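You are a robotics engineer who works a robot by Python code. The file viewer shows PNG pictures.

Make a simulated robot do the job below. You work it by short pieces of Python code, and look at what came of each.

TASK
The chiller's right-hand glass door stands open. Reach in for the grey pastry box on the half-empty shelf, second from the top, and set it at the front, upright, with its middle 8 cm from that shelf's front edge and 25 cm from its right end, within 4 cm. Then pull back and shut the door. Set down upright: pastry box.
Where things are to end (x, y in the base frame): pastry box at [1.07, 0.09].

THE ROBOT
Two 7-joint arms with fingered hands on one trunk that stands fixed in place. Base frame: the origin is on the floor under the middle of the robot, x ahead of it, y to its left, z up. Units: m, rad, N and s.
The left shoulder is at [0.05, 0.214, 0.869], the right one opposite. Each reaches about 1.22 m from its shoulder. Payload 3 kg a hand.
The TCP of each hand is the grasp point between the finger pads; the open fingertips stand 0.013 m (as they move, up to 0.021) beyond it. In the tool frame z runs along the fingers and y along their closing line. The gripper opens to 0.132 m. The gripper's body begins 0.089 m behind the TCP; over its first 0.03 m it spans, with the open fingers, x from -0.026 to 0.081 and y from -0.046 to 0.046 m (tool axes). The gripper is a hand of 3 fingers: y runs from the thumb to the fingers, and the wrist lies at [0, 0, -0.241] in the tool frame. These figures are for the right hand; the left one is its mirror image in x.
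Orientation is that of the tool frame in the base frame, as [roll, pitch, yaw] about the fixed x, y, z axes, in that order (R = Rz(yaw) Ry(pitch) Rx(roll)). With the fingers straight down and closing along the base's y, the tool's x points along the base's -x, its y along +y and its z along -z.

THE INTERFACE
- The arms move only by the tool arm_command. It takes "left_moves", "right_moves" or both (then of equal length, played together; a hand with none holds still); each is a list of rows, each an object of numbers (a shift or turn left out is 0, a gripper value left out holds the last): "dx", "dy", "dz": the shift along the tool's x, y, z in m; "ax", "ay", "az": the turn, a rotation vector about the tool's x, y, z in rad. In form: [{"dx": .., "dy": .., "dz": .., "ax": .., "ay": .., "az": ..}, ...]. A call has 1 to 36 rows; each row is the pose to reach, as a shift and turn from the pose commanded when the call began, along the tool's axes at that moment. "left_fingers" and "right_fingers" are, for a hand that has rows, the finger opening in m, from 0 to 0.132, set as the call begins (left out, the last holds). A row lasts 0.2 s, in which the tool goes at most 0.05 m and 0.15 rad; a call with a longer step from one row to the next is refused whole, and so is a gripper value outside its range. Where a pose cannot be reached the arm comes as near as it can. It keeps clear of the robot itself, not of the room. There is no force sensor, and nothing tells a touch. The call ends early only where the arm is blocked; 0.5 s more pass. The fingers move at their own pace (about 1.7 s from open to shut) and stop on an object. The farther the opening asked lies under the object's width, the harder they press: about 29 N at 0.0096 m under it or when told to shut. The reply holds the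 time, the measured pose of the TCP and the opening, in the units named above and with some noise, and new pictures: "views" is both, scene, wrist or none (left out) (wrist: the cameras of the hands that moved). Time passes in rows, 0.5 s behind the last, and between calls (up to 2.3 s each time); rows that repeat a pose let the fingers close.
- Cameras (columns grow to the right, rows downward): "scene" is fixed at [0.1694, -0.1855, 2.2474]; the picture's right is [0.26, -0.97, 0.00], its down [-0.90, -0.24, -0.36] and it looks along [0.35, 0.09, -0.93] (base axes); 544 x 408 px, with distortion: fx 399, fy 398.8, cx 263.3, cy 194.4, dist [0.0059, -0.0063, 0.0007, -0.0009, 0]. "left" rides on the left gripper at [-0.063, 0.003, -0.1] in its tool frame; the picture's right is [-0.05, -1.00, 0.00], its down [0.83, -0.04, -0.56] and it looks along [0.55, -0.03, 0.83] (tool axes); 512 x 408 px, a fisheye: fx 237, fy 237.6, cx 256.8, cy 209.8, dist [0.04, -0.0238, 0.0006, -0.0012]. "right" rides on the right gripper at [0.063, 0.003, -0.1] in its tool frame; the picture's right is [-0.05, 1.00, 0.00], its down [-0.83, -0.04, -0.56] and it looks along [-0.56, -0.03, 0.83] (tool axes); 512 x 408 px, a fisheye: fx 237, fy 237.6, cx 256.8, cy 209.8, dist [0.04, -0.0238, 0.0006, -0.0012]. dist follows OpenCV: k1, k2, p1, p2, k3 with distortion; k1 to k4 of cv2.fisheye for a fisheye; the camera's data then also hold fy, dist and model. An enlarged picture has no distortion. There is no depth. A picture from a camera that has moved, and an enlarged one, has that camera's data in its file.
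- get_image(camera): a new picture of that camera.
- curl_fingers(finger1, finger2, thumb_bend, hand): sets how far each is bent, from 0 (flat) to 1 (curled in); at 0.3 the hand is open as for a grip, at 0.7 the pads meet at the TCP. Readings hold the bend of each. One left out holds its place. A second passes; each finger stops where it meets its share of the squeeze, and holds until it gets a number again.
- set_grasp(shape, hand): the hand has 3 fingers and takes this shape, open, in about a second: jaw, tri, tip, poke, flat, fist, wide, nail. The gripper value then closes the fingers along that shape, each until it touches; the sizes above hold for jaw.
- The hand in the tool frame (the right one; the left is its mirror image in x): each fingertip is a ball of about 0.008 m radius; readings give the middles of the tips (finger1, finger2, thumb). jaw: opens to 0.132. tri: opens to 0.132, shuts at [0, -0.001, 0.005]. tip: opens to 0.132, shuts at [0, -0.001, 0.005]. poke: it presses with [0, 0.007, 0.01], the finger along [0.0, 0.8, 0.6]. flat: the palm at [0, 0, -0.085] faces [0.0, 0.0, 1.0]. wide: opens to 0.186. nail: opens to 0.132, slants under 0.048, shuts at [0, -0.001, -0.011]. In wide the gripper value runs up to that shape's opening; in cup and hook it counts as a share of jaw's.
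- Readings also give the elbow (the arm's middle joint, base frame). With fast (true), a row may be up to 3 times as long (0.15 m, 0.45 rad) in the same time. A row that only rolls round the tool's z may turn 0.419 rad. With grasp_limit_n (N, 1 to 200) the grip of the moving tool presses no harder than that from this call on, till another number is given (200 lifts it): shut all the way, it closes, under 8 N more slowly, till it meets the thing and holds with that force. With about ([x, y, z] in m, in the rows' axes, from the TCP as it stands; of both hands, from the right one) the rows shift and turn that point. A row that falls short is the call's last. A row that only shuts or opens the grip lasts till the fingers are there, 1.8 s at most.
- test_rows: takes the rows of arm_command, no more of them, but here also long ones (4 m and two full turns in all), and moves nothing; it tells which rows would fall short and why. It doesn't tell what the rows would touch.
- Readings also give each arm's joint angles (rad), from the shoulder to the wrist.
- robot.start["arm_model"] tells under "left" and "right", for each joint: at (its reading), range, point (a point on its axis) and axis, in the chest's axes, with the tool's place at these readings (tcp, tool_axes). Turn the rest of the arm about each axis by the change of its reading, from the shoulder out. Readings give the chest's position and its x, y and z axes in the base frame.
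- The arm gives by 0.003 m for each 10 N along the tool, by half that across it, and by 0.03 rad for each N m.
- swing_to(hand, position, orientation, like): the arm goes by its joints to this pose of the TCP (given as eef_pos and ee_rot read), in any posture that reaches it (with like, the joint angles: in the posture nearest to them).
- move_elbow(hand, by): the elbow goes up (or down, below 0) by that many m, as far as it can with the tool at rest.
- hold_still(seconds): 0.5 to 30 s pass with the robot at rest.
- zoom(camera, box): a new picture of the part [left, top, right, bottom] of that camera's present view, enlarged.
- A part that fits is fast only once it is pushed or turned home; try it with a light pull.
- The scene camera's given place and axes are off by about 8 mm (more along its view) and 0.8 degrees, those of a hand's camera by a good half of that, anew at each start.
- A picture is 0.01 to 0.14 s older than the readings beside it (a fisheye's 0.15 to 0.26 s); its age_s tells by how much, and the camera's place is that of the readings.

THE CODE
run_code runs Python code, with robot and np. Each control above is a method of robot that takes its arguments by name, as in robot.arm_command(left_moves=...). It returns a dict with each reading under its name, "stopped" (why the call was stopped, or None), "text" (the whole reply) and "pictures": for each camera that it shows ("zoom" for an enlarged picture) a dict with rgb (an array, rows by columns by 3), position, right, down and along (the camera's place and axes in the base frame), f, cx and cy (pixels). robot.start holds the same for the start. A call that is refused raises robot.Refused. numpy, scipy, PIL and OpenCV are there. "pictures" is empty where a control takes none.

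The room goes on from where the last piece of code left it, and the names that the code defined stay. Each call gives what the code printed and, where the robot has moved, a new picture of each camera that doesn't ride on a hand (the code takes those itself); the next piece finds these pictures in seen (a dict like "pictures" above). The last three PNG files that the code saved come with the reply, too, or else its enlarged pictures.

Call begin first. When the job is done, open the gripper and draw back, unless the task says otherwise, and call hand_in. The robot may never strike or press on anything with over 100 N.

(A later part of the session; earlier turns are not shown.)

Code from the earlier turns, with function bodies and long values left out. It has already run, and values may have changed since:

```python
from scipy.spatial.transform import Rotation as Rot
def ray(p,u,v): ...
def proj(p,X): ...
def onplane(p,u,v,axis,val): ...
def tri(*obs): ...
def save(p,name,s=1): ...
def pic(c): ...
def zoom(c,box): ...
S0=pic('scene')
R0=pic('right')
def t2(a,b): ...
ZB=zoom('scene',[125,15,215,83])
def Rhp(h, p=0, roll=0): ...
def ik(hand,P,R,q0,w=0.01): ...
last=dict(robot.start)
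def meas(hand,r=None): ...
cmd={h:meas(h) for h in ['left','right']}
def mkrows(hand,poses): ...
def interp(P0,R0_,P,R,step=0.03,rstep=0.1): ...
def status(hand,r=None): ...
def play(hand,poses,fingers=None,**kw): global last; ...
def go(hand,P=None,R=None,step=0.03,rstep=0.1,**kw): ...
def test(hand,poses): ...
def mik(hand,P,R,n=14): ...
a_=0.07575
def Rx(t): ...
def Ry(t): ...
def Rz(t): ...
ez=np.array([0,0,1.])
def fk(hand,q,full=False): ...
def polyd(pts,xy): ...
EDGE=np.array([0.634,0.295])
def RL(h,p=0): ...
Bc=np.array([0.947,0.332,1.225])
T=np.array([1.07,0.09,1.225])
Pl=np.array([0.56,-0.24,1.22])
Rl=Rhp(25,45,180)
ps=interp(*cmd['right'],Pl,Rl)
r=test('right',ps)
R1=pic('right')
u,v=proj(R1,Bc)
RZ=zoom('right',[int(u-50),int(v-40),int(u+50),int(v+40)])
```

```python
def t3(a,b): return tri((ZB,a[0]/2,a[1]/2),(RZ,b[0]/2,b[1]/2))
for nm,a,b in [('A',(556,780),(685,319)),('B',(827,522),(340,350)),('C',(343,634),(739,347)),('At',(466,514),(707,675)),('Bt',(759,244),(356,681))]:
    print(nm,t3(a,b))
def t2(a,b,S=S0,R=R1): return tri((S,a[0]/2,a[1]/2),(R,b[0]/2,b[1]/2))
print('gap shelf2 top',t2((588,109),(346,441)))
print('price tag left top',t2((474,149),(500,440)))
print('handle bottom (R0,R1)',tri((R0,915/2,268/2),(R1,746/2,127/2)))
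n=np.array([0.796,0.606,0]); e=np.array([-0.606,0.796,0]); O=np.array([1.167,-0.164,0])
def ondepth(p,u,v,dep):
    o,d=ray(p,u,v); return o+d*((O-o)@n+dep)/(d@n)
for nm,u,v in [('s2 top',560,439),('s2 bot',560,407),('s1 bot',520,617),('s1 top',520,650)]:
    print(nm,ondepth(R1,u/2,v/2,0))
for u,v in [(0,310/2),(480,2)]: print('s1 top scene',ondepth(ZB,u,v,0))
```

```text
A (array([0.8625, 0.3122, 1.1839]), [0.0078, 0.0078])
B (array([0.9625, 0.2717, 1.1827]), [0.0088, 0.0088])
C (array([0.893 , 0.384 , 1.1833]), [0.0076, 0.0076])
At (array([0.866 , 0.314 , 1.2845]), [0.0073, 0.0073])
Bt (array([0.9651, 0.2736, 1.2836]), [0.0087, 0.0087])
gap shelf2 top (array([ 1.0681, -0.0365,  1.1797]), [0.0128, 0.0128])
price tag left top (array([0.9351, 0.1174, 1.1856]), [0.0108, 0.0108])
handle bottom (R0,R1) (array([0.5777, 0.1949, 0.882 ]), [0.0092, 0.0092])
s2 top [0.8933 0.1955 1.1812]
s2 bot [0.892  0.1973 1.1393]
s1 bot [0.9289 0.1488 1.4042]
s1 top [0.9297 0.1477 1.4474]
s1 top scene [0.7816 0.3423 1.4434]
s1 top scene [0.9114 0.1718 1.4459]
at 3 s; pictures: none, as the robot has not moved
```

```python
def vline(*obs):
    A=np.zeros((2,2)); b=np.zeros(2); L=[]
    for p,u,v in obs:
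        o,d=ray(p,u,v); o=o[:2]; d=d[:2]/np.linalg.norm(d[:2]); M=np.eye(2)-np.outer(d,d); A+=M; b+=M@o; L.append((o,M))
    X=np.linalg.solve(A,b); return X,[round(float(np.linalg.norm(M@(X-o))),4) for o,M in L]
def zat(p,u,v,xy):
    o,d=ray(p,u,v); t=(xy-o[:2])@d[:2]/(d[:2]@d[:2]); return o[2]+t*d[2]
print(vline((S0,200/2,110/2),(S0,340/2,360/2),(R1,755/2,300/2),(R1,700/2,100/2)))
S1=pic('scene')
Z1=zoom('scene',[90,90,230,250]); save(Z1,'z1.png',2)
Z2=zoom('right',[320,30,440,190]); save(Z2,'z2.png',2)
```

```text
(array([0.6484, 0.3065]), [0.0006, 0.0005, 0.0022, 0.0022])
at 3 s; pictures: z1.png, z2.png
```

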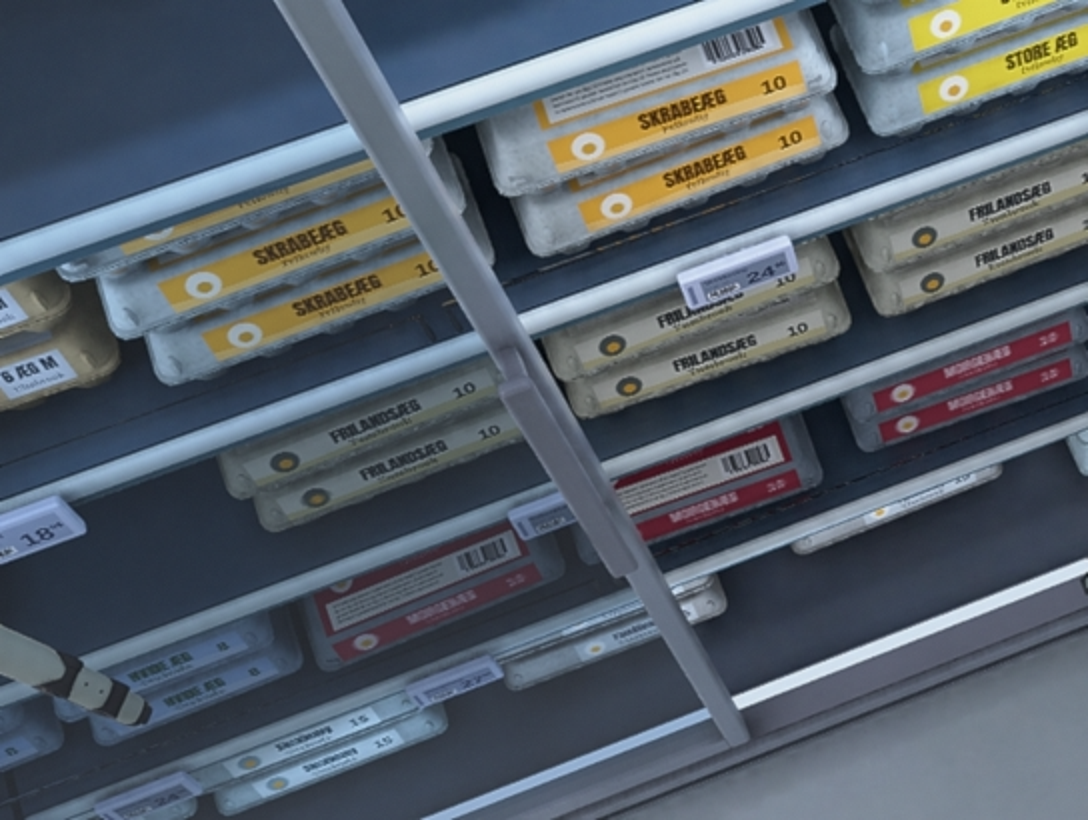

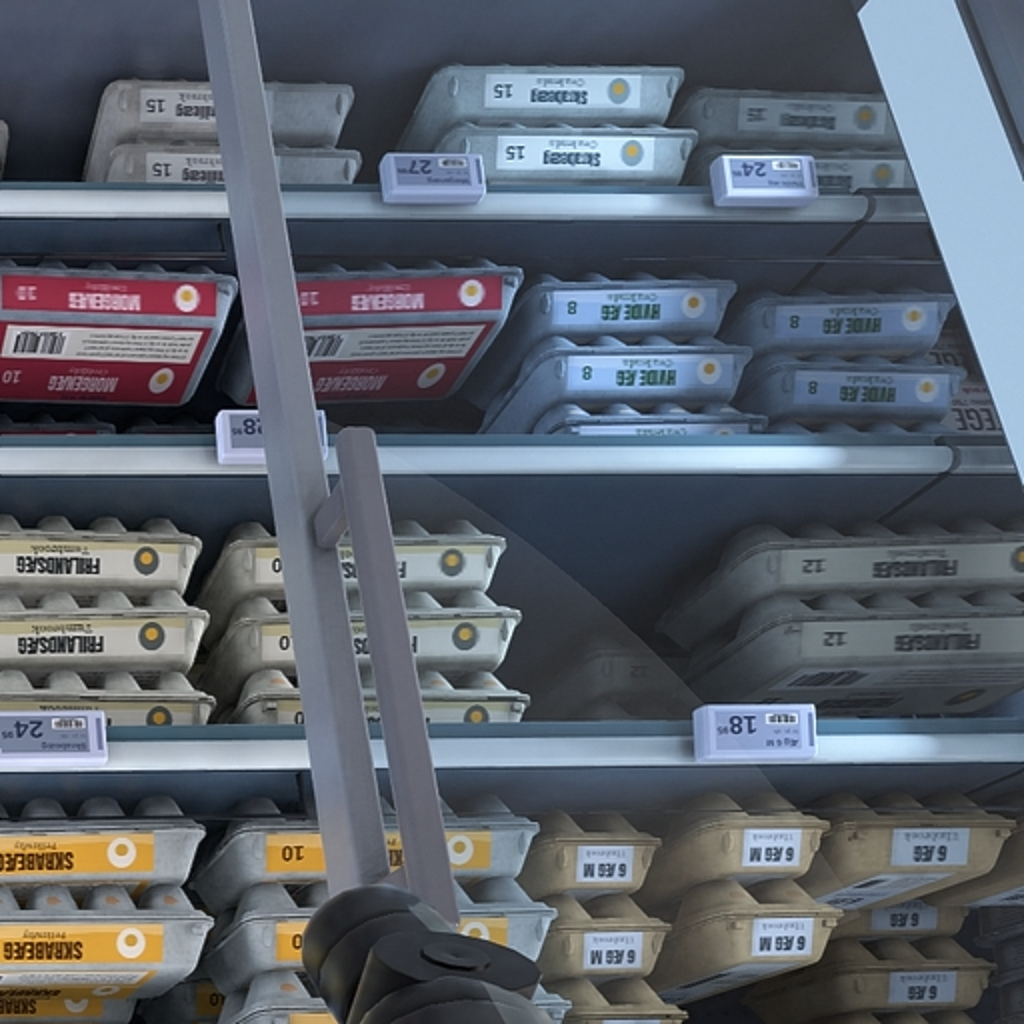

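```python
print('handle bottom',tri((Z1,622/2,572/2),(Z2,356/2,430/2)))
xy,_=vline((Z1,622/2,572/2),(Z1,516/2,385/2),(Z2,356/2,430/2),(Z2,430/2,880/2)); print(xy,_,zat(Z1,516/2,385/2,xy),zat(Z1,622/2,572/2,xy))
def simulate(hand,poses,q0):
    q=np.array(q0); out=[]
    for P,R in poses:
        q,e1,e2=ik(hand,P,R,q,0.01); out.append((q,e1,e2))
    return out
def path(hand,wps,step=0.03,rstep=0.1,start=None):
    cur=start or cmd[hand]; out=[]
    for P,R in wps:
        P=np.array(P,float); out+=interp(*cur,P,R,step,rstep); cur=(P,R)
    return out
PL,RL0=cmd['left']
wps=[([0.30,0.40,1.18],RL0),([0.40,0.18,1.2],RL0),([0.52,0.10,1.25],RL(0,45)),([0.66,0.10,1.30],RL(15,15))]
ps=path('left',wps)
for (P,R),(q,e1,e2) in zip(ps,simulate('left',ps,last['left_joint angles'])):
    pts=fk('left',q,True)[2]
    print(P,q.round(2),round(e1,3),round(e2,3),round(polyd(pts,EDGE),3))
print(len(ps)); test('left',ps[:36])
```

```text
handle bottom (array([0.5892, 0.2775, 0.8046]), [0.0009, 0.0009])
[0.5898 0.2749] [0.0015, 0.0015, 0.0019, 0.002] 1.1333122325405787 0.8097122976562148
[0.332  0.4643 1.1642] [ 0.77 -0.02 -0.03  0.39  0.06  0.55  0.8 ] 0.0 0.0 0.346
[0.3214 0.4429 1.1694] [ 0.75 -0.03 -0.03  0.4   0.07  0.55  0.82] 0.0 0.0 0.346
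[0.3107 0.4214 1.1747] [ 0.73 -0.05 -0.04  0.41  0.08  0.56  0.83] 0.0 0.0 0.347
[0.3  0.4  1.18] [ 0.71 -0.07 -0.05  0.41  0.09  0.56  0.85] 0.0 0.0 0.35
[0.3111 0.3756 1.1822] [ 0.66 -0.07 -0.07  0.41  0.13  0.57  0.9 ] 0.0 0.0 0.333
[0.3222 0.3511 1.1844] [ 0.61 -0.08 -0.09  0.41  0.17  0.57  0.95] 0.0 0.0 0.317
[0.3333 0.3267 1.1867] [ 0.55 -0.08 -0.11  0.41  0.22  0.58  1.  ] 0.0 0.0 0.302
[0.3444 0.3022 1.1889] [ 0.5  -0.08 -0.13  0.41  0.26  0.58  1.06] 0.0 0.0 0.29
[0.3556 0.2778 1.1911] [ 0.45 -0.07 -0.15  0.4   0.3   0.59  1.11] 0.0 0.0 0.279
[0.3667 0.2533 1.1933] [ 0.41 -0.07 -0.17  0.39  0.34  0.6   1.17] 0.0 0.0 0.271
[0.3778 0.2289 1.1956] [ 0.37 -0.07 -0.19  0.38  0.38  0.6   1.22] 0.0 0.0 0.265
[0.3889 0.2044 1.1978] [ 0.33 -0.06 -0.2   0.37  0.41  0.61  1.28] 0.0 0.0 0.261
[0.4  0.18 1.2 ] [ 0.29 -0.05 -0.22  0.36  0.45  0.62  1.34] 0.0 0.0 0.261
[0.415  0.17   1.2063] [ 0.28 -0.06 -0.23  0.37  0.49  0.59  1.35] 0.0 0.0 0.252
[0.43   0.16   1.2125] [ 0.26 -0.07 -0.23  0.38  0.52  0.55  1.35] 0.0 0.0 0.245
[0.445  0.15   1.2188] [ 0.23 -0.09 -0.25  0.39  0.56  0.52  1.36] 0.0 0.0 0.238
[0.46  0.14  1.225] [ 0.2  -0.1  -0.26  0.4   0.61  0.48  1.36] 0.0 0.0 0.233
[0.475  0.13   1.2312] [ 0.17 -0.11 -0.28  0.42  0.65  0.44  1.35] 0.0 0.0 0.229
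[0.49   0.12   1.2375] [ 0.12 -0.11 -0.3   0.43  0.7   0.4   1.35] 0.0 0.0 0.227
[0.505  0.11   1.2437] [ 0.07 -0.12 -0.32  0.45  0.75  0.36  1.35] 0.0 0.0 0.226
[0.52 0.1  1.25] [ 0.01 -0.12 -0.35  0.46  0.81  0.32  1.34] 0.0 0.0 0.226
[0.5433 0.1    1.2583] [-0.01 -0.12 -0.38  0.47  0.85  0.28  1.38] 0.0 0.0 0.215
[0.5667 0.1    1.2667] [-0.03 -0.11 -0.41  0.47  0.89  0.25  1.42] 0.0 0.0 0.206
[0.59  0.1   1.275] [-0.05 -0.1  -0.45  0.47  0.92  0.21  1.47] 0.0 0.0 0.2
[0.6133 0.1    1.2833] [-0.05 -0.09 -0.49  0.46  0.95  0.18  1.54] 0.0 0.0 0.196
[0.6367 0.1    1.2917] [-0.03 -0.08 -0.54  0.46  0.98  0.15  1.62] 0.0 0.0 0.195
[0.66 0.1  1.3 ] [ 0.01 -0.07 -0.59  0.44  1.    0.13  1.73] 0.0 0.0 0.197
27
every row is in reach
left fingertips at the last pose, as now bent (base frame): [[0.648, 0.174, 1.31], [0.642, 0.172, 1.286], [0.683, 0.029, 1.298]]
at 3 s; pictures: scene
```

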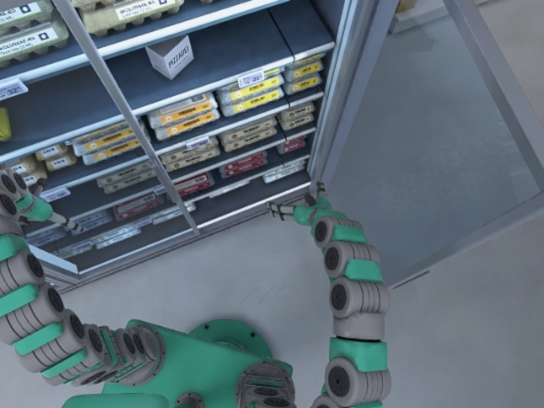

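```python
EDGE=np.array([0.648,0.300])
go('right',[0.50,-0.25,1.25],Rhp(45,45,180))
R2=pic('right')
ps=path('left',wps[:3])
play('left',ps)
print(fk('left',last['left_joint angles'],True)[2])
L1=pic('left'); save(L1,'l.png',2)
```

```text
right t 4.6 P [ 0.4995 -0.2504  1.2494] err [-0.0005 -0.0004 -0.0006] rot err [ 0.0019 -0.0003 -0.0027] open 0.1317 q [-0.01, -0.084, 0.431, 0.391, -0.316, 0.417, -2.363] elbow [0.1058, -0.4201, 1.4258] stopped None
left t 9.2 P [0.5195 0.1014 1.2492] err [-0.0005  0.0014 -0.0008] rot err [-0.0011  0.0044 -0.0047] open 0.1319 q [0.014, -0.124, -0.344, 0.463, 0.812, 0.318, 1.332] elbow [0.0733, 0.0584, 1.4497] stopped None
[[ 0.05    0.2137  0.869 ]
 [ 0.05    0.2137  0.954 ]
 [ 0.0406  0.2136  1.0292]
 [ 0.022   0.2133  1.1026]
 [-0.0055  0.2129  1.1732]
 [-0.0311  0.187   1.2396]
 [-0.0516  0.1386  1.2941]
 [-0.0386  0.0958  1.3552]
 [ 0.0055  0.0675  1.41  ]
 [ 0.0711  0.0597  1.4469]
 [ 0.1446  0.0741  1.4582]
 [ 0.2082  0.0865  1.468 ]
 [ 0.2822  0.0969  1.4557]
 [ 0.3493  0.1022  1.421 ]
 [ 0.3917  0.102   1.3785]
 [ 0.5197  0.1015  1.25  ]]
at 9 s; pictures: scene, l.png
```

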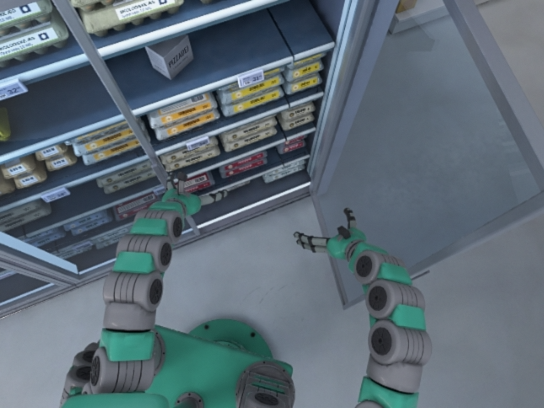

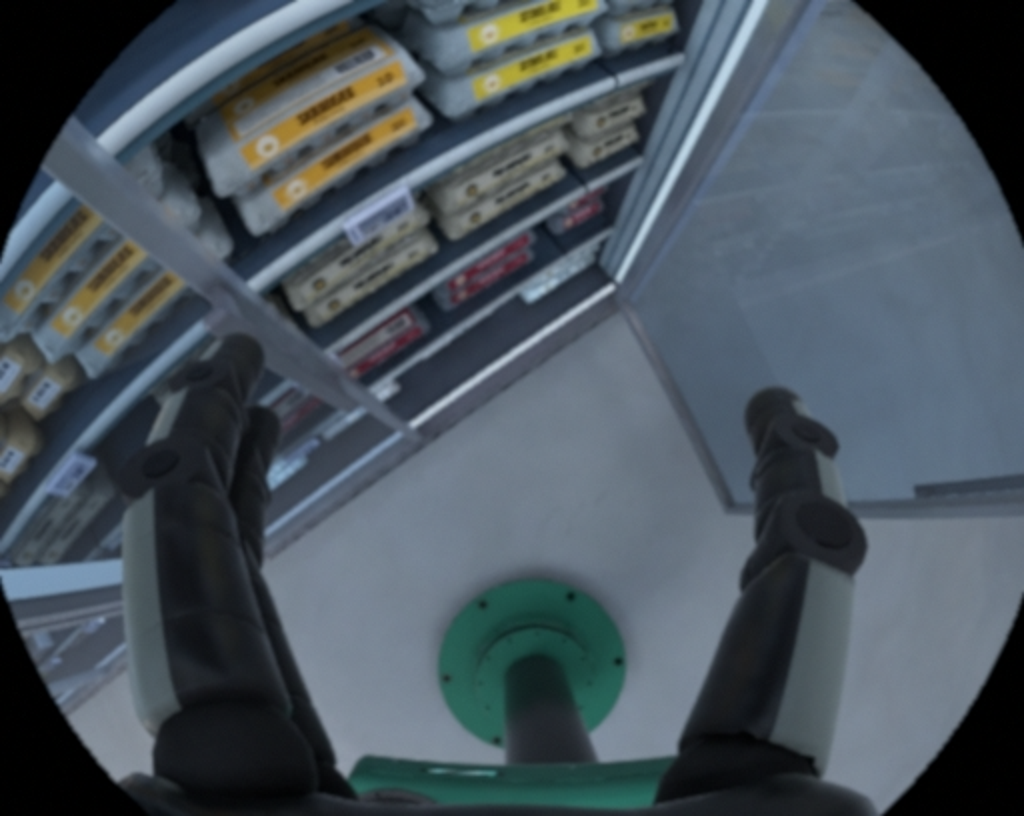

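```python
def chi(P): return np.array([(np.array(P)-O)@e,(np.array(P)-O)@n,P[2]])
Bc=np.array([0.935,0.33,1.235])
h=58;p=4
Rg=RL(h,p); zg=Rg[:,2]
wps=[([0.66,0.09,1.29],RL(15,15)),(Bc-0.2*zg+[0,0,0.02],RL(h,p)),(Bc-0.005*zg,Rg),(Bc-0.005*zg+[0,0,0.025],Rg),([1.06,0.09,1.26],RL(12,2)),([1.06,0.09,1.235],RL(12,2)),([0.92,0.06,1.25],RL(12,2))]
ps=path('left',wps)
for (P,R),(q,e1,e2) in zip(ps,simulate('left',ps,last['left_joint angles'])):
    pts=fk('left',q,True)[2]
    print(P.round(3),q.round(2),round(e1,3),round(e2,3),round(polyd(pts,EDGE),3),'wrist',chi(pts[-3]).round(3),'elb',pts[9].round(2))
```

```text
[0.543 0.098 1.257] [-0.02 -0.12 -0.38  0.47  0.86  0.28  1.38] 0.0 0.0 0.227 wrist [ 0.691 -0.49   1.412] elb [0.08 0.04 1.43]
[0.567 0.097 1.263] [-0.05 -0.11 -0.42  0.47  0.9   0.25  1.43] 0.0 0.0 0.219 wrist [ 0.675 -0.488  1.402] elb [0.09 0.03 1.42]
[0.59  0.095 1.27 ] [-0.06 -0.1  -0.46  0.47  0.93  0.21  1.48] 0.0 0.0 0.213 wrist [ 0.658 -0.485  1.391] elb [0.1  0.02 1.41]
[0.613 0.093 1.277] [-0.07 -0.09 -0.51  0.47  0.97  0.18  1.55] 0.0 0.0 0.21 wrist [ 0.639 -0.48   1.379] elb [0.11 0.   1.39]
[0.637 0.092 1.283] [-0.05 -0.08 -0.56  0.46  0.99  0.15  1.65] 0.0 0.0 0.209 wrist [ 0.619 -0.474  1.366] elb [ 0.13 -0.01  1.37]
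[0.66 0.09 1.29] [-0.01 -0.07 -0.62  0.44  1.01  0.14  1.77] 0.0 0.0 0.21 wrist [ 0.598 -0.466  1.352] elb [ 0.15 -0.03  1.34]
[0.681 0.099 1.287] [ 0.06 -0.05 -0.63  0.41  0.69  0.15  2.14] 0.0 0.0 0.204 wrist [ 0.572 -0.452  1.344] elb [ 0.18 -0.04  1.33]
[0.702 0.108 1.285] [ 0.13 -0.03 -0.63  0.37  0.37  0.18  2.47] 0.0 0.0 0.2 wrist [ 0.544 -0.437  1.336] elb [ 0.2  -0.04  1.33]
[0.723 0.117 1.282] [ 0.21 -0.   -0.63  0.32  0.15  0.22  2.7 ] 0.0 0.0 0.198 wrist [ 0.517 -0.419  1.328] elb [ 0.23 -0.04  1.32]
[0.745 0.125 1.279] [ 0.3   0.03 -0.63  0.27 -0.01  0.28  2.86] 0.0 0.0 0.2 wrist [ 0.489 -0.399  1.319] elb [ 0.27 -0.03  1.32]
[0.766 0.134 1.277] [ 0.38  0.07 -0.62  0.21 -0.2   0.35  2.98] 0.0 0.0 0.203 wrist [ 0.461 -0.377  1.311] elb [ 0.31 -0.02  1.31]
[0.787 0.143 1.274] [ 0.53  0.14 -0.63  0.11 -0.36  0.45  3.  ] 0.001 0.005 0.21 wrist [ 0.432 -0.352  1.304] elb [0.36 0.01 1.29]
[0.808 0.152 1.272] [ 0.43  0.24 -0.58  0.06 -0.73  0.54  3.  ] 0.0 0.0 0.218 wrist [ 0.405 -0.326  1.294] elb [0.41 0.03 1.27]
[0.829 0.161 1.269] [ 0.22  0.32 -0.46  0.05 -1.05  0.57  2.98] 0.0 0.0 0.229 wrist [ 0.378 -0.297  1.286] elb [0.45 0.02 1.25]
[0.844 0.184 1.264] [ 0.25  0.33 -0.46  0.05 -1.06  0.56  2.99] 0.0 0.0 0.227 wrist [ 0.388 -0.271  1.281] elb [0.46 0.04 1.25]
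[0.859 0.208 1.259] [ 0.27  0.34 -0.44  0.05 -1.08  0.54  2.99] 0.0 0.0 0.227 wrist [ 0.398 -0.245  1.276] elb [0.47 0.05 1.24]
[0.873 0.232 1.255] [ 0.28  0.34 -0.43  0.05 -1.1   0.53  2.98] 0.0 0.0 0.227 wrist [ 0.407 -0.219  1.271] elb [0.49 0.07 1.24]
[0.888 0.255 1.25 ] [ 0.29  0.36 -0.41  0.05 -1.13  0.52  2.98] 0.0 0.0 0.227 wrist [ 0.417 -0.193  1.267] elb [0.5  0.09 1.23]
[0.903 0.279 1.245] [ 0.29  0.37 -0.39  0.04 -1.17  0.5   2.96] 0.0 0.0 0.227 wrist [ 0.427 -0.167  1.262] elb [0.51 0.1  1.23]
[0.918 0.302 1.24 ] [ 0.27  0.38 -0.35  0.04 -1.2   0.49  2.95] 0.0 0.0 0.22 wrist [ 0.437 -0.141  1.257] elb [0.52 0.12 1.22]
[0.932 0.326 1.235] [ 0.25  0.4  -0.32  0.03 -1.24  0.47  2.93] 0.0 0.0 0.2 wrist [ 0.447 -0.115  1.252] elb [0.54 0.13 1.21]
[0.932 0.326 1.26 ] [ 0.18  0.4  -0.27  0.01 -1.26  0.47  2.86] 0.0 0.0 0.203 wrist [ 0.447 -0.115  1.277] elb [0.54 0.12 1.22]
[0.947 0.3   1.26 ] [ 0.21  0.39 -0.3   0.02 -1.22  0.45  2.87] 0.0 0.0 0.208 wrist [ 0.438 -0.127  1.276] elb [0.53 0.12 1.22]
[0.961 0.273 1.26 ] [ 0.24  0.39 -0.32  0.02 -1.18  0.43  2.86] 0.0 0.0 0.213 wrist [ 0.429 -0.136  1.275] elb [0.53 0.12 1.22]
[0.975 0.247 1.26 ] [ 0.25  0.39 -0.33  0.02 -1.16  0.4   2.85] 0.0 0.0 0.216 wrist [ 0.421 -0.144  1.274] elb [0.53 0.12 1.22]
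[0.989 0.221 1.26 ] [ 0.26  0.39 -0.34  0.01 -1.13  0.38  2.84] 0.0 0.0 0.217 wrist [ 0.413 -0.149  1.273] elb [0.53 0.12 1.22]
[1.003 0.195 1.26 ] [ 0.25  0.39 -0.34  0.01 -1.11  0.35  2.82] 0.0 0.0 0.218 wrist [ 0.405 -0.153  1.272] elb [0.53 0.12 1.22]
[1.017 0.169 1.26 ] [ 0.23  0.4  -0.33  0.01 -1.09  0.32  2.78] 0.0 0.0 0.218 wrist [ 0.397 -0.155  1.271] elb [0.53 0.11 1.22]
[1.032 0.142 1.26 ] [ 0.2   0.41 -0.3   0.   -1.06  0.29  2.74] 0.0 0.0 0.218 wrist [ 0.389 -0.155  1.27 ] elb [0.54 0.11 1.21]
[1.046 0.116 1.26 ] [ 0.14  0.41 -0.27 -0.   -1.03  0.26  2.68] 0.0 0.0 0.218 wrist [ 0.38  -0.153  1.269] elb [0.54 0.11 1.21]
[1.06 0.09 1.26] [ 0.06  0.42 -0.21 -0.01 -0.97  0.23  2.58] 0.0 0.0 0.22 wrist [ 0.37  -0.149  1.268] elb [0.55 0.1  1.2 ]
[1.06  0.09  1.235] [ 0.15  0.43 -0.28 -0.01 -1.02  0.23  2.67] 0.0 0.0 0.213 wrist [ 0.37  -0.149  1.243] elb [0.55 0.11 1.19]
[1.032 0.084 1.238] [ 0.34  0.41 -0.4   0.   -1.    0.25  2.75] 0.0 0.0 0.216 wrist [ 0.382 -0.175  1.246] elb [0.53 0.12 1.2 ]
[1.004 0.078 1.241] [ 0.49  0.38 -0.5   0.01 -0.94  0.26  2.81] 0.0 0.0 0.225 wrist [ 0.394 -0.201  1.249] elb [0.5  0.12 1.21]
[0.976 0.072 1.244] [ 0.63  0.35 -0.59 -0.   -0.85  0.28  2.84] 0.0 0.0 0.238 wrist [ 0.407 -0.227  1.252] elb [0.48 0.13 1.21]
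[0.948 0.066 1.247] [ 0.69  0.25 -0.63  0.06 -0.68  0.24  3.  ] 0.0 0.0 0.27 wrist [ 0.419 -0.253  1.255] elb [0.44 0.11 1.24]
[0.92 0.06 1.25] [ 0.65  0.18 -0.63  0.11 -0.47  0.2   3.  ] 0.006 0.031 0.292 wrist [ 0.428 -0.277  1.27 ] elb [0.41 0.07 1.27]
at 9 s; pictures: none, as the robot has not moved
```

```python
def simprint(hand,ps,every=1):
    for k,((P,R),(q,e1,e2)) in enumerate(zip(ps,simulate(hand,ps,last[hand+'_joint angles']))):
        pts=fk(hand,q,True)[2]
        if k%every==0 or k==len(ps)-1: print(k,P.round(3),q.round(2),round(e1,3),round(e2,3),round(polyd(pts,EDGE),3),'wrist',chi(pts[-3]).round(3),'elb',pts[9].round(2))
wps=[([0.66,0.08,1.33],RL(8,10)),([0.73,0.08,1.36],RL(20,-10)),([0.79,0.11,1.32],RL(45,-6)),(Bc-0.2*zg+[0,0,0.02],RL(h,p)),(Bc-0.005*zg,Rg),(Bc-0.005*zg+[0,0,0.025],Rg),([1.06,0.09,1.26],RL(12,2)),([1.06,0.09,1.235],RL(12,2)),([0.92,0.06,1.25],RL(12,2))]
simprint('left',path('left',wps))
```

```text
0 [0.54  0.097 1.261] [-0.01 -0.12 -0.37  0.47  0.85  0.28  1.35] 0.0 0.0 0.23 wrist [ 0.696 -0.491  1.417] elb [0.07 0.05 1.44]
1 [0.56  0.094 1.273] [-0.04 -0.12 -0.39  0.47  0.89  0.25  1.36] 0.0 0.0 0.224 wrist [ 0.686 -0.489  1.411] elb [0.08 0.04 1.43]
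2 [0.58  0.091 1.284] [-0.06 -0.11 -0.41  0.47  0.93  0.21  1.37] 0.0 0.0 0.219 wrist [ 0.675 -0.487  1.405] elb [0.09 0.04 1.42]
3 [0.6   0.089 1.296] [-0.08 -0.1  -0.43  0.48  0.97  0.17  1.39] 0.0 0.0 0.217 wrist [ 0.662 -0.483  1.398] elb [0.1  0.03 1.41]
4 [0.62  0.086 1.307] [-0.1  -0.09 -0.45  0.48  1.01  0.13  1.4 ] 0.0 0.0 0.216 wrist [ 0.648 -0.478  1.39 ] elb [0.11 0.02 1.41]
5 [0.64  0.083 1.319] [-0.11 -0.08 -0.47  0.48  1.05  0.1   1.42] 0.0 0.0 0.217 wrist [ 0.634 -0.471  1.381] elb [0.12 0.01 1.4 ]
6 [0.66 0.08 1.33] [-0.1  -0.06 -0.49  0.47  1.08  0.06  1.45] 0.0 0.0 0.22 wrist [ 0.618 -0.463  1.372] elb [0.14 0.   1.38]
7 [0.674 0.08  1.336] [-0.06 -0.06 -0.56  0.46  1.11  0.05  1.55] 0.0 0.0 0.222 wrist [ 0.601 -0.459  1.361] elb [ 0.15 -0.02  1.36]
8 [0.688 0.08  1.342] [-0.   -0.05 -0.63  0.44  0.99  0.05  1.81] 0.0 0.0 0.224 wrist [ 0.584 -0.453  1.35 ] elb [ 0.17 -0.03  1.33]
9 [0.702 0.08  1.348] [ 0.   -0.04 -0.63  0.43 -0.14  0.04  2.94] 0.0 0.0 0.227 wrist [ 0.567 -0.446  1.34 ] elb [ 0.18 -0.03  1.32]
10 [0.716 0.08  1.354] [ 0.08 -0.03 -0.63  0.4  -0.2   0.07  3.  ] 0.007 0.049 0.23 wrist [ 0.55  -0.437  1.347] elb [ 0.2  -0.04  1.33]
11 [0.73 0.08 1.36] [ 0.16 -0.02 -0.63  0.36 -0.21  0.1   3.  ] 0.014 0.099 0.234 wrist [ 0.533 -0.428  1.356] elb [ 0.22 -0.03  1.33]
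12 [0.742 0.086 1.352] [ 0.23 -0.01 -0.63  0.32 -0.22  0.16  3.  ] 0.015 0.102 0.234 wrist [ 0.51  -0.421  1.352] elb [ 0.24 -0.03  1.32]
13 [0.754 0.092 1.344] [ 0.3   0.01 -0.63  0.27 -0.25  0.23  3.  ] 0.015 0.103 0.234 wrist [ 0.485 -0.412  1.347] elb [ 0.26 -0.03  1.32]
14 [0.766 0.098 1.336] [ 0.39  0.04 -0.63  0.21 -0.3   0.3   3.  ] 0.015 0.101 0.235 wrist [ 0.46  -0.401  1.341] elb [ 0.29 -0.02  1.31]
15 [0.778 0.104 1.328] [ 0.48  0.11 -0.63  0.12 -0.45  0.41  3.  ] 0.016 0.088 0.242 wrist [ 0.426 -0.385  1.33 ] elb [ 0.33 -0.    1.3 ]
16 [0.79 0.11 1.32] [ 0.49  0.21 -0.63  0.05 -0.76  0.51  3.  ] 0.012 0.044 0.246 wrist [ 0.398 -0.368  1.308] elb [0.38 0.02 1.27]
17 [0.803 0.127 1.303] [ 0.5   0.24 -0.63  0.03 -0.82  0.54  3.  ] 0.002 0.009 0.234 wrist [ 0.398 -0.348  1.294] elb [0.4  0.03 1.26]
18 [0.816 0.144 1.286] [ 0.39  0.29 -0.57  0.04 -0.94  0.56  2.99] 0.0 0.0 0.229 wrist [ 0.39  -0.324  1.289] elb [0.43 0.03 1.25]
19 [0.829 0.161 1.269] [ 0.25  0.33 -0.48  0.04 -1.06  0.58  2.96] 0.0 0.0 0.229 wrist [ 0.378 -0.297  1.286] elb [0.45 0.03 1.25]
20 [0.844 0.184 1.264] [ 0.27  0.34 -0.47  0.04 -1.07  0.57  2.96] 0.0 0.0 0.227 wrist [ 0.388 -0.271  1.281] elb [0.47 0.04 1.24]
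21 [0.859 0.208 1.259] [ 0.29  0.34 -0.46  0.04 -1.09  0.55  2.96] 0.0 0.0 0.227 wrist [ 0.398 -0.245  1.276] elb [0.48 0.06 1.24]
22 [0.873 0.232 1.255] [ 0.31  0.35 -0.44  0.04 -1.11  0.54  2.96] 0.0 0.0 0.227 wrist [ 0.407 -0.219  1.271] elb [0.49 0.07 1.23]
23 [0.888 0.255 1.25 ] [ 0.31  0.36 -0.42  0.03 -1.14  0.52  2.95] 0.0 0.0 0.227 wrist [ 0.417 -0.193  1.267] elb [0.5  0.09 1.23]
24 [0.903 0.279 1.245] [ 0.31  0.38 -0.4   0.03 -1.17  0.51  2.94] 0.0 0.0 0.227 wrist [ 0.427 -0.167  1.262] elb [0.51 0.1  1.22]
25 [0.918 0.302 1.24 ] [ 0.29  0.39 -0.37  0.02 -1.21  0.49  2.93] 0.0 0.0 0.218 wrist [ 0.437 -0.141  1.257] elb [0.53 0.12 1.21]
26 [0.932 0.326 1.235] [ 0.26  0.4  -0.33  0.02 -1.25  0.48  2.91] 0.0 0.0 0.199 wrist [ 0.447 -0.115  1.252] elb [0.54 0.13 1.21]
27 [0.932 0.326 1.26 ] [ 0.19  0.4  -0.28  0.01 -1.26  0.48  2.85] 0.0 0.0 0.202 wrist [ 0.447 -0.115  1.277] elb [0.54 0.13 1.22]
28 [0.947 0.3   1.26 ] [ 0.23  0.4  -0.31  0.01 -1.22  0.45  2.85] 0.0 0.0 0.207 wrist [ 0.438 -0.127  1.276] elb [0.54 0.12 1.22]
29 [0.961 0.273 1.26 ] [ 0.25  0.4  -0.33  0.01 -1.19  0.43  2.85] 0.0 0.0 0.211 wrist [ 0.429 -0.136  1.275] elb [0.53 0.12 1.22]
30 [0.975 0.247 1.26 ] [ 0.27  0.4  -0.34  0.01 -1.16  0.41  2.84] 0.0 0.0 0.214 wrist [ 0.421 -0.144  1.274] elb [0.53 0.12 1.22]
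31 [0.989 0.221 1.26 ] [ 0.27  0.4  -0.35  0.   -1.13  0.38  2.82] 0.0 0.0 0.216 wrist [ 0.413 -0.149  1.273] elb [0.53 0.12 1.22]
32 [1.003 0.195 1.26 ] [ 0.26  0.4  -0.34  0.   -1.11  0.36  2.79] 0.0 0.0 0.216 wrist [ 0.405 -0.153  1.272] elb [0.53 0.12 1.21]
33 [1.017 0.169 1.26 ] [ 0.24  0.41 -0.33 -0.   -1.09  0.33  2.76] 0.0 0.0 0.217 wrist [ 0.397 -0.155  1.271] elb [0.53 0.11 1.21]
34 [1.032 0.142 1.26 ] [ 0.21  0.41 -0.31 -0.01 -1.06  0.3   2.72] 0.0 0.0 0.216 wrist [ 0.389 -0.155  1.27 ] elb [0.54 0.11 1.21]
35 [1.046 0.116 1.26 ] [ 0.15  0.42 -0.27 -0.01 -1.02  0.26  2.66] 0.0 0.0 0.217 wrist [ 0.38  -0.153  1.269] elb [0.54 0.11 1.2 ]
36 [1.06 0.09 1.26] [ 0.06  0.43 -0.21 -0.01 -0.96  0.23  2.57] 0.0 0.0 0.219 wrist [ 0.37  -0.149  1.268] elb [0.55 0.1  1.2 ]
37 [1.06  0.09  1.235] [ 0.16  0.43 -0.28 -0.01 -1.01  0.23  2.65] 0.0 0.0 0.212 wrist [ 0.37  -0.149  1.243] elb [0.55 0.11 1.18]
38 [1.032 0.084 1.238] [ 0.35  0.41 -0.41 -0.01 -0.99  0.25  2.73] 0.0 0.0 0.214 wrist [ 0.382 -0.175  1.246] elb [0.53 0.12 1.19]
39 [1.004 0.078 1.241] [ 0.5   0.39 -0.51 -0.01 -0.94  0.27  2.78] 0.0 0.0 0.223 wrist [ 0.394 -0.201  1.249] elb [0.5  0.13 1.2 ]
40 [0.976 0.072 1.244] [ 0.63  0.36 -0.59 -0.02 -0.86  0.29  2.8 ] 0.0 0.0 0.234 wrist [ 0.407 -0.227  1.252] elb [0.48 0.13 1.2 ]
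41 [0.948 0.066 1.247] [ 0.69  0.25 -0.63  0.06 -0.68  0.24  3.  ] 0.0 0.0 0.27 wrist [ 0.419 -0.253  1.255] elb [0.44 0.11 1.24]
42 [0.92 0.06 1.25] [ 0.65  0.18 -0.63  0.11 -0.47  0.2   3.  ] 0.006 0.031 0.292 wrist [ 0.428 -0.277  1.27 ] elb [0.41 0.07 1.27]
at 9 s; pictures: none, as the robot has not moved
```

```python
qc=np.array(last['left_joint angles'])
Ppre=np.array([0.76,0.07,1.30]); Rpre=RL(40,5)
qpre,e1,e2=ik('left',Ppre,Rpre,[0,0.1,-0.3,0.3,1.9,-0.4,0],0.01); print(qpre,e1,e2)
for t in np.linspace(0,1,11):
    q=qc+(qpre-qc)*t; P,R,pts=fk('left',q,True)
    print(round(t,1),P.round(3),chi(P).round(3),R[:,2].round(2),R[:,0].round(2),round(polyd(pts,EDGE),3),pts[9].round(2))
wps=[(Bc-0.2*zg+[0,0,0.02],RL(h,p)),(Bc-0.005*zg,Rg),(Bc-0.005*zg+[0,0,0.025],Rg),([1.06,0.09,1.26],RL(12,2)),([1.06,0.09,1.235],RL(12,2)),([0.92,0.06,1.25],RL(12,2))]
ps=path('left',wps,start=(Ppre,Rpre))
for k,((P,R),(q,e1,e2)) in enumerate(zip(ps,simulate('left',ps,qpre))):
    pts=fk('left',q,True)[2]
    print(k,P.round(3),q.round(2),round(e1,3),round(e2,3),round(polyd(pts,EDGE),3),pts[9].round(2))
```

```text
[-0.2658  0.1616 -0.305   0.2929  2.143  -0.3943  0.1249] 6.296245143985467e-07 2.1174676024001672e-06
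0.0 [0.52  0.101 1.25 ] [ 0.604 -0.354  1.25 ] [ 0.71 -0.   -0.71] [-0.71  0.   -0.71] 0.236 [0.07 0.06 1.45]
0.1 [0.582 0.052 1.295] [ 0.526 -0.335  1.295] [ 0.83 -0.1  -0.55] [-0.55  0.07 -0.83] 0.257 [0.1  0.06 1.45]
0.2 [0.633 0.011 1.343] [ 0.463 -0.32   1.343] [ 0.91 -0.16 -0.38] [-0.37  0.09 -0.92] 0.288 [0.12 0.05 1.45]
0.3 [ 0.672 -0.018  1.388] [ 0.416 -0.305  1.388] [ 0.96 -0.18 -0.21] [-0.2   0.08 -0.98] 0.308 [0.15 0.05 1.44]
0.4 [ 0.704 -0.032  1.425] [ 0.386 -0.289  1.425] [ 0.99 -0.15 -0.05] [-0.05  0.04 -1.  ] 0.319 [0.17 0.04 1.44]
0.5 [ 0.729 -0.031  1.449] [ 0.371 -0.268  1.449] [ 0.99 -0.08  0.07] [ 0.07  0.01 -1.  ] 0.324 [0.2  0.03 1.43]
0.6 [ 0.75  -0.018  1.457] [ 0.369 -0.244  1.457] [0.99 0.04 0.14] [ 0.14 -0.02 -0.99] 0.322 [0.22 0.02 1.42]
0.7 [0.765 0.003 1.445] [ 0.377 -0.219  1.445] [0.97 0.19 0.16] [ 0.17 -0.03 -0.98] 0.314 [0.25 0.01 1.41]
0.8 [0.773 0.028 1.413] [ 0.392 -0.197  1.413] [0.93 0.35 0.12] [ 0.15 -0.04 -0.99] 0.298 [ 0.27 -0.01  1.4 ]
0.9 [0.773 0.052 1.364] [ 0.411 -0.183  1.364] [0.86 0.5  0.04] [ 0.07 -0.04 -1.  ] 0.278 [ 0.29 -0.02  1.38]
1.0 [0.76 0.07 1.3 ] [ 0.433 -0.182  1.3  ] [ 0.76  0.64 -0.09] [-0.07 -0.06 -1.  ] 0.256 [ 0.31 -0.03  1.36]
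0 [0.777 0.093 1.292] [-0.23  0.19 -0.29  0.27  2.11 -0.42  0.11] 0.0 0.0 0.244 [ 0.34 -0.03  1.35]
1 [0.795 0.115 1.284] [-0.21  0.22 -0.28  0.24  2.06 -0.45  0.1 ] 0.0 0.0 0.236 [ 0.37 -0.02  1.34]
2 [0.812 0.138 1.277] [-0.19  0.25 -0.26  0.21  2.   -0.49  0.07] 0.0 0.0 0.23 [ 0.4  -0.01  1.32]
3 [0.829 0.161 1.269] [-0.19  0.29 -0.23  0.17  1.93 -0.52  0.02] 0.0 0.0 0.229 [ 0.44 -0.01  1.3 ]
4 [0.844 0.184 1.264] [-0.16  0.29 -0.22  0.17  1.91 -0.5   0.02] 0.0 0.0 0.227 [0.45 0.01 1.29]
5 [0.859 0.208 1.259] [-0.13  0.3  -0.21  0.16  1.9  -0.49  0.02] 0.0 0.0 0.227 [0.46 0.03 1.29]
6 [0.873 0.232 1.255] [-0.1   0.31 -0.2   0.16  1.88 -0.48  0.01] 0.0 0.0 0.227 [0.48 0.04 1.28]
7 [0.888 0.255 1.25 ] [-0.07  0.32 -0.19  0.15  1.86 -0.47  0.  ] 0.0 0.0 0.227 [0.49 0.06 1.28]
8 [0.903 0.279 1.245] [-0.05  0.33 -0.18  0.14  1.84 -0.45 -0.02] 0.0 0.0 0.227 [0.5  0.08 1.27]
9 [0.918 0.302 1.24 ] [-0.03  0.34 -0.16  0.12  1.81 -0.44 -0.04] 0.0 0.0 0.227 [0.52 0.09 1.26]
10 [0.932 0.326 1.235] [-0.02  0.36 -0.14  0.1   1.79 -0.43 -0.08] 0.0 0.0 0.217 [0.53 0.11 1.25]
11 [0.932 0.326 1.26 ] [-0.05  0.37 -0.12  0.08  1.8  -0.44 -0.17] 0.0 0.0 0.217 [0.53 0.11 1.25]
12 [0.947 0.3   1.26 ] [-0.04  0.36 -0.14  0.09  1.82 -0.41 -0.14] 0.0 0.0 0.224 [0.53 0.1  1.26]
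13 [0.961 0.273 1.26 ] [-0.03  0.35 -0.15  0.1   1.83 -0.38 -0.13] 0.0 0.0 0.23 [0.52 0.1  1.26]
14 [0.975 0.247 1.26 ] [-0.02  0.35 -0.16  0.11  1.85 -0.36 -0.12] 0.0 0.0 0.234 [0.52 0.1  1.26]
15 [0.989 0.221 1.26 ] [-0.02  0.35 -0.17  0.11  1.86 -0.33 -0.12] 0.0 0.0 0.237 [0.52 0.09 1.26]
16 [1.003 0.195 1.26 ] [-0.02  0.35 -0.17  0.11  1.87 -0.3  -0.13] 0.0 0.0 0.238 [0.52 0.09 1.26]
17 [1.017 0.169 1.26 ] [-0.02  0.35 -0.17  0.1   1.88 -0.27 -0.16] 0.0 0.0 0.237 [0.52 0.09 1.26]
18 [1.032 0.142 1.26 ] [-0.03  0.36 -0.16  0.09  1.9  -0.24 -0.2 ] 0.0 0.0 0.236 [0.53 0.09 1.25]
19 [1.046 0.116 1.26 ] [-0.06  0.37 -0.14  0.08  1.94 -0.22 -0.28] 0.0 0.0 0.234 [0.53 0.09 1.24]
20 [1.06 0.09 1.26] [-0.11  0.39 -0.1   0.05  2.02 -0.19 -0.41] 0.0 0.0 0.232 [0.54 0.09 1.23]
21 [1.06  0.09  1.235] [-0.02  0.39 -0.16  0.07  1.94 -0.19 -0.26] 0.0 0.0 0.228 [0.54 0.1  1.22]
22 [1.032 0.084 1.238] [ 0.12  0.34 -0.27  0.11  1.92 -0.19 -0.08] 0.0 0.0 0.239 [0.51 0.1  1.25]
23 [1.004 0.078 1.241] [ 0.2   0.3  -0.34  0.15  1.95 -0.19  0.04] 0.0 0.0 0.256 [0.49 0.09 1.26]
24 [0.976 0.072 1.244] [ 0.25  0.26 -0.4   0.18  2.   -0.18  0.14] 0.0 0.0 0.274 [0.46 0.08 1.28]
25 [0.948 0.066 1.247] [ 0.27  0.23 -0.45  0.21  2.04 -0.17  0.23] 0.0 0.0 0.287 [0.43 0.06 1.29]
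26 [0.92 0.06 1.25] [ 0.28  0.19 -0.48  0.24  2.09 -0.15  0.3 ] 0.0 0.0 0.291 [0.4  0.04 1.3 ]
at 9 s; pictures: none, as the robot has not moved
```

```python
def swing(hand,P,R,like=None):
    global last
    kw={} if like is None else dict(like=[float(x) for x in like])
    last=robot.swing_to(hand=hand,position=[float(x) for x in P],orientation=[float(x) for x in Rot.from_matrix(R).as_euler('xyz')],**kw)
    cmd[hand]=(np.array(P,float),R); status(hand)
swing('left',Ppre,Rpre,qpre)
L2=pic('left'); save(L2,'l.png',2)
u,v=proj(L2,Bc); print(u,v)
LZ2=zoom('left',[int(u-70),max(0,int(v-70)),int(u+70),int(v+70)]); save(LZ2,'lz.png',2)
```

```text
left t 13.0 P [0.7589 0.0701 1.2982] err [-0.0011  0.0001 -0.0018] rot err [-0.0042 -0.0003  0.    ] open 0.1319 q [-0.326, 0.164, -0.264, 0.3, 2.068, -0.4, 0.15] elbow [0.3083, -0.0309, 1.3685] stopped None
206.4353426614092 126.03086120400563
at 13 s; pictures: scene, l.png, lz.png
```

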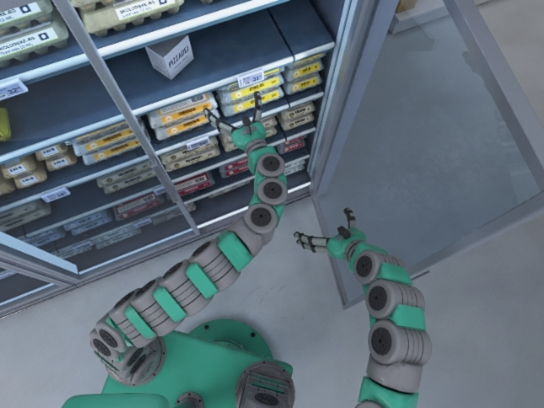

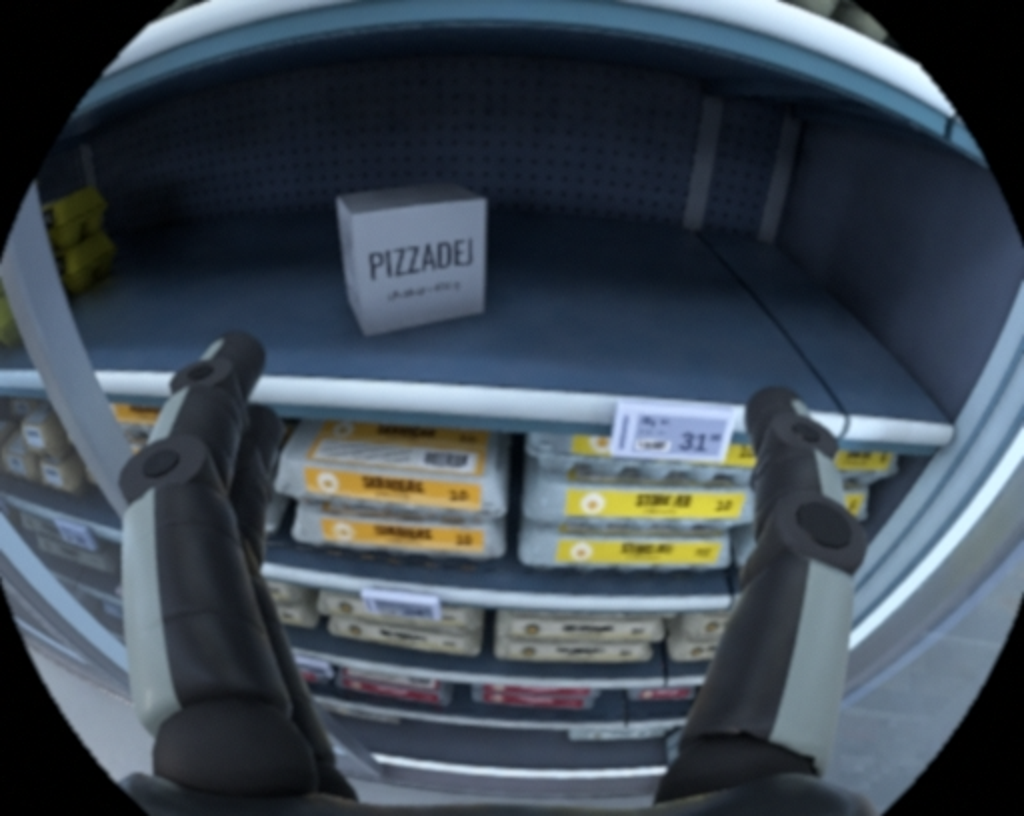

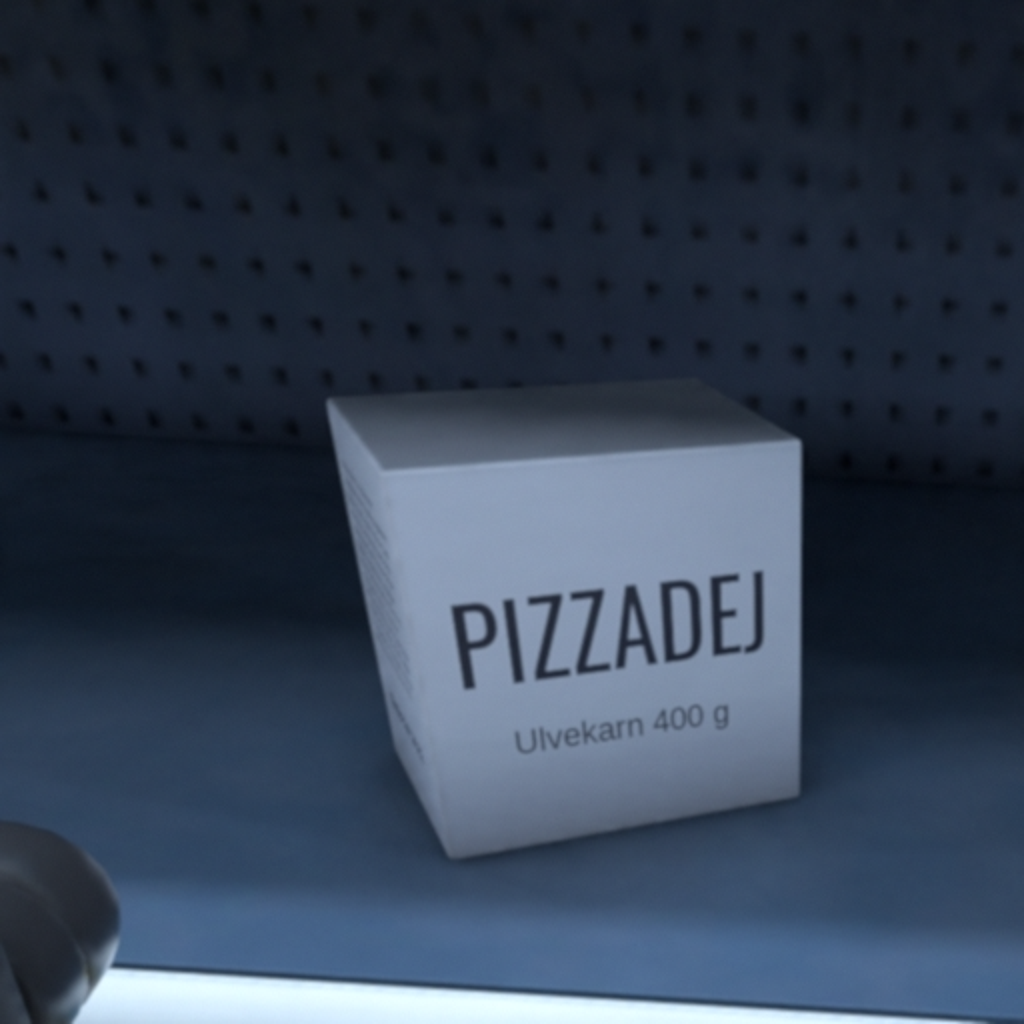

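```python
obs={'A':[(ZB,556,780),(RZ,685,319),(LZ2,452,858)],'B':[(ZB,827,522),(RZ,340,350),(LZ2,800,795)],'C':[(ZB,343,634),(RZ,739,347),(LZ2,394,748)],'At':[(ZB,466,514),(RZ,707,675),(LZ2,384,472)],'Bt':[(ZB,759,244),(RZ,356,681),(LZ2,802,439)]}
for k,o in obs.items():
    oo=[(p,u/2,v/2) for p,u,v in o]
    print(k,tri(*oo),'scene+left',tri(oo[0],oo[2]))
print('shelf end',tri((S0,667/2,86/2),(L2,953/2,425/2)))
go('left',np.array([0.935,0.33,1.27])-0.17*zg,RL(h,p))
L3=pic('left'); save(L3,'l.png',2)
u,v=proj(L3,Bc); print(u,v)
LZ3=zoom('left',[int(u-85),max(0,int(v-85)),int(u+85),int(v+85)]); save(LZ3,'lz.png',2)
```

```text
A (array([0.8643, 0.3126, 1.184 ]), [0.0065, 0.0092, 0.0029]) scene+left (array([0.8655, 0.3071, 1.1886]), [0.0015, 0.0015])
B (array([0.9633, 0.2715, 1.1838]), [0.0078, 0.01, 0.0027]) scene+left (array([0.963 , 0.2655, 1.1895]), [0.0027, 0.0027])
C (array([0.8944, 0.3843, 1.1837]), [0.0065, 0.0088, 0.0025]) scene+left (array([0.8955, 0.379 , 1.188 ]), [0.0017, 0.0017])
At (array([0.8664, 0.3139, 1.2848]), [0.0069, 0.0077, 0.0009]) scene+left (array([0.868 , 0.3101, 1.2872]), [0.0029, 0.0029])
Bt (array([0.965 , 0.2731, 1.2849]), [0.0081, 0.0094, 0.002]) scene+left (array([0.9661, 0.2685, 1.2883]), [0.0034, 0.0034])
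shelf end (array([ 1.1583, -0.1608,  1.1819]), [0.0054, 0.0054])
left t 14.6 P [0.8454 0.187  1.2835] err [0.0003 0.0008 0.0016] rot err [-0.002   0.0005  0.0037] open 0.1319 q [-0.197, 0.295, -0.185, 0.157, 1.874, -0.504, -0.026] elbow [0.453, 0.01, 1.3056] stopped None
256.04833379999326 152.35028860943248
at 15 s; pictures: scene, l.png, lz.png
```

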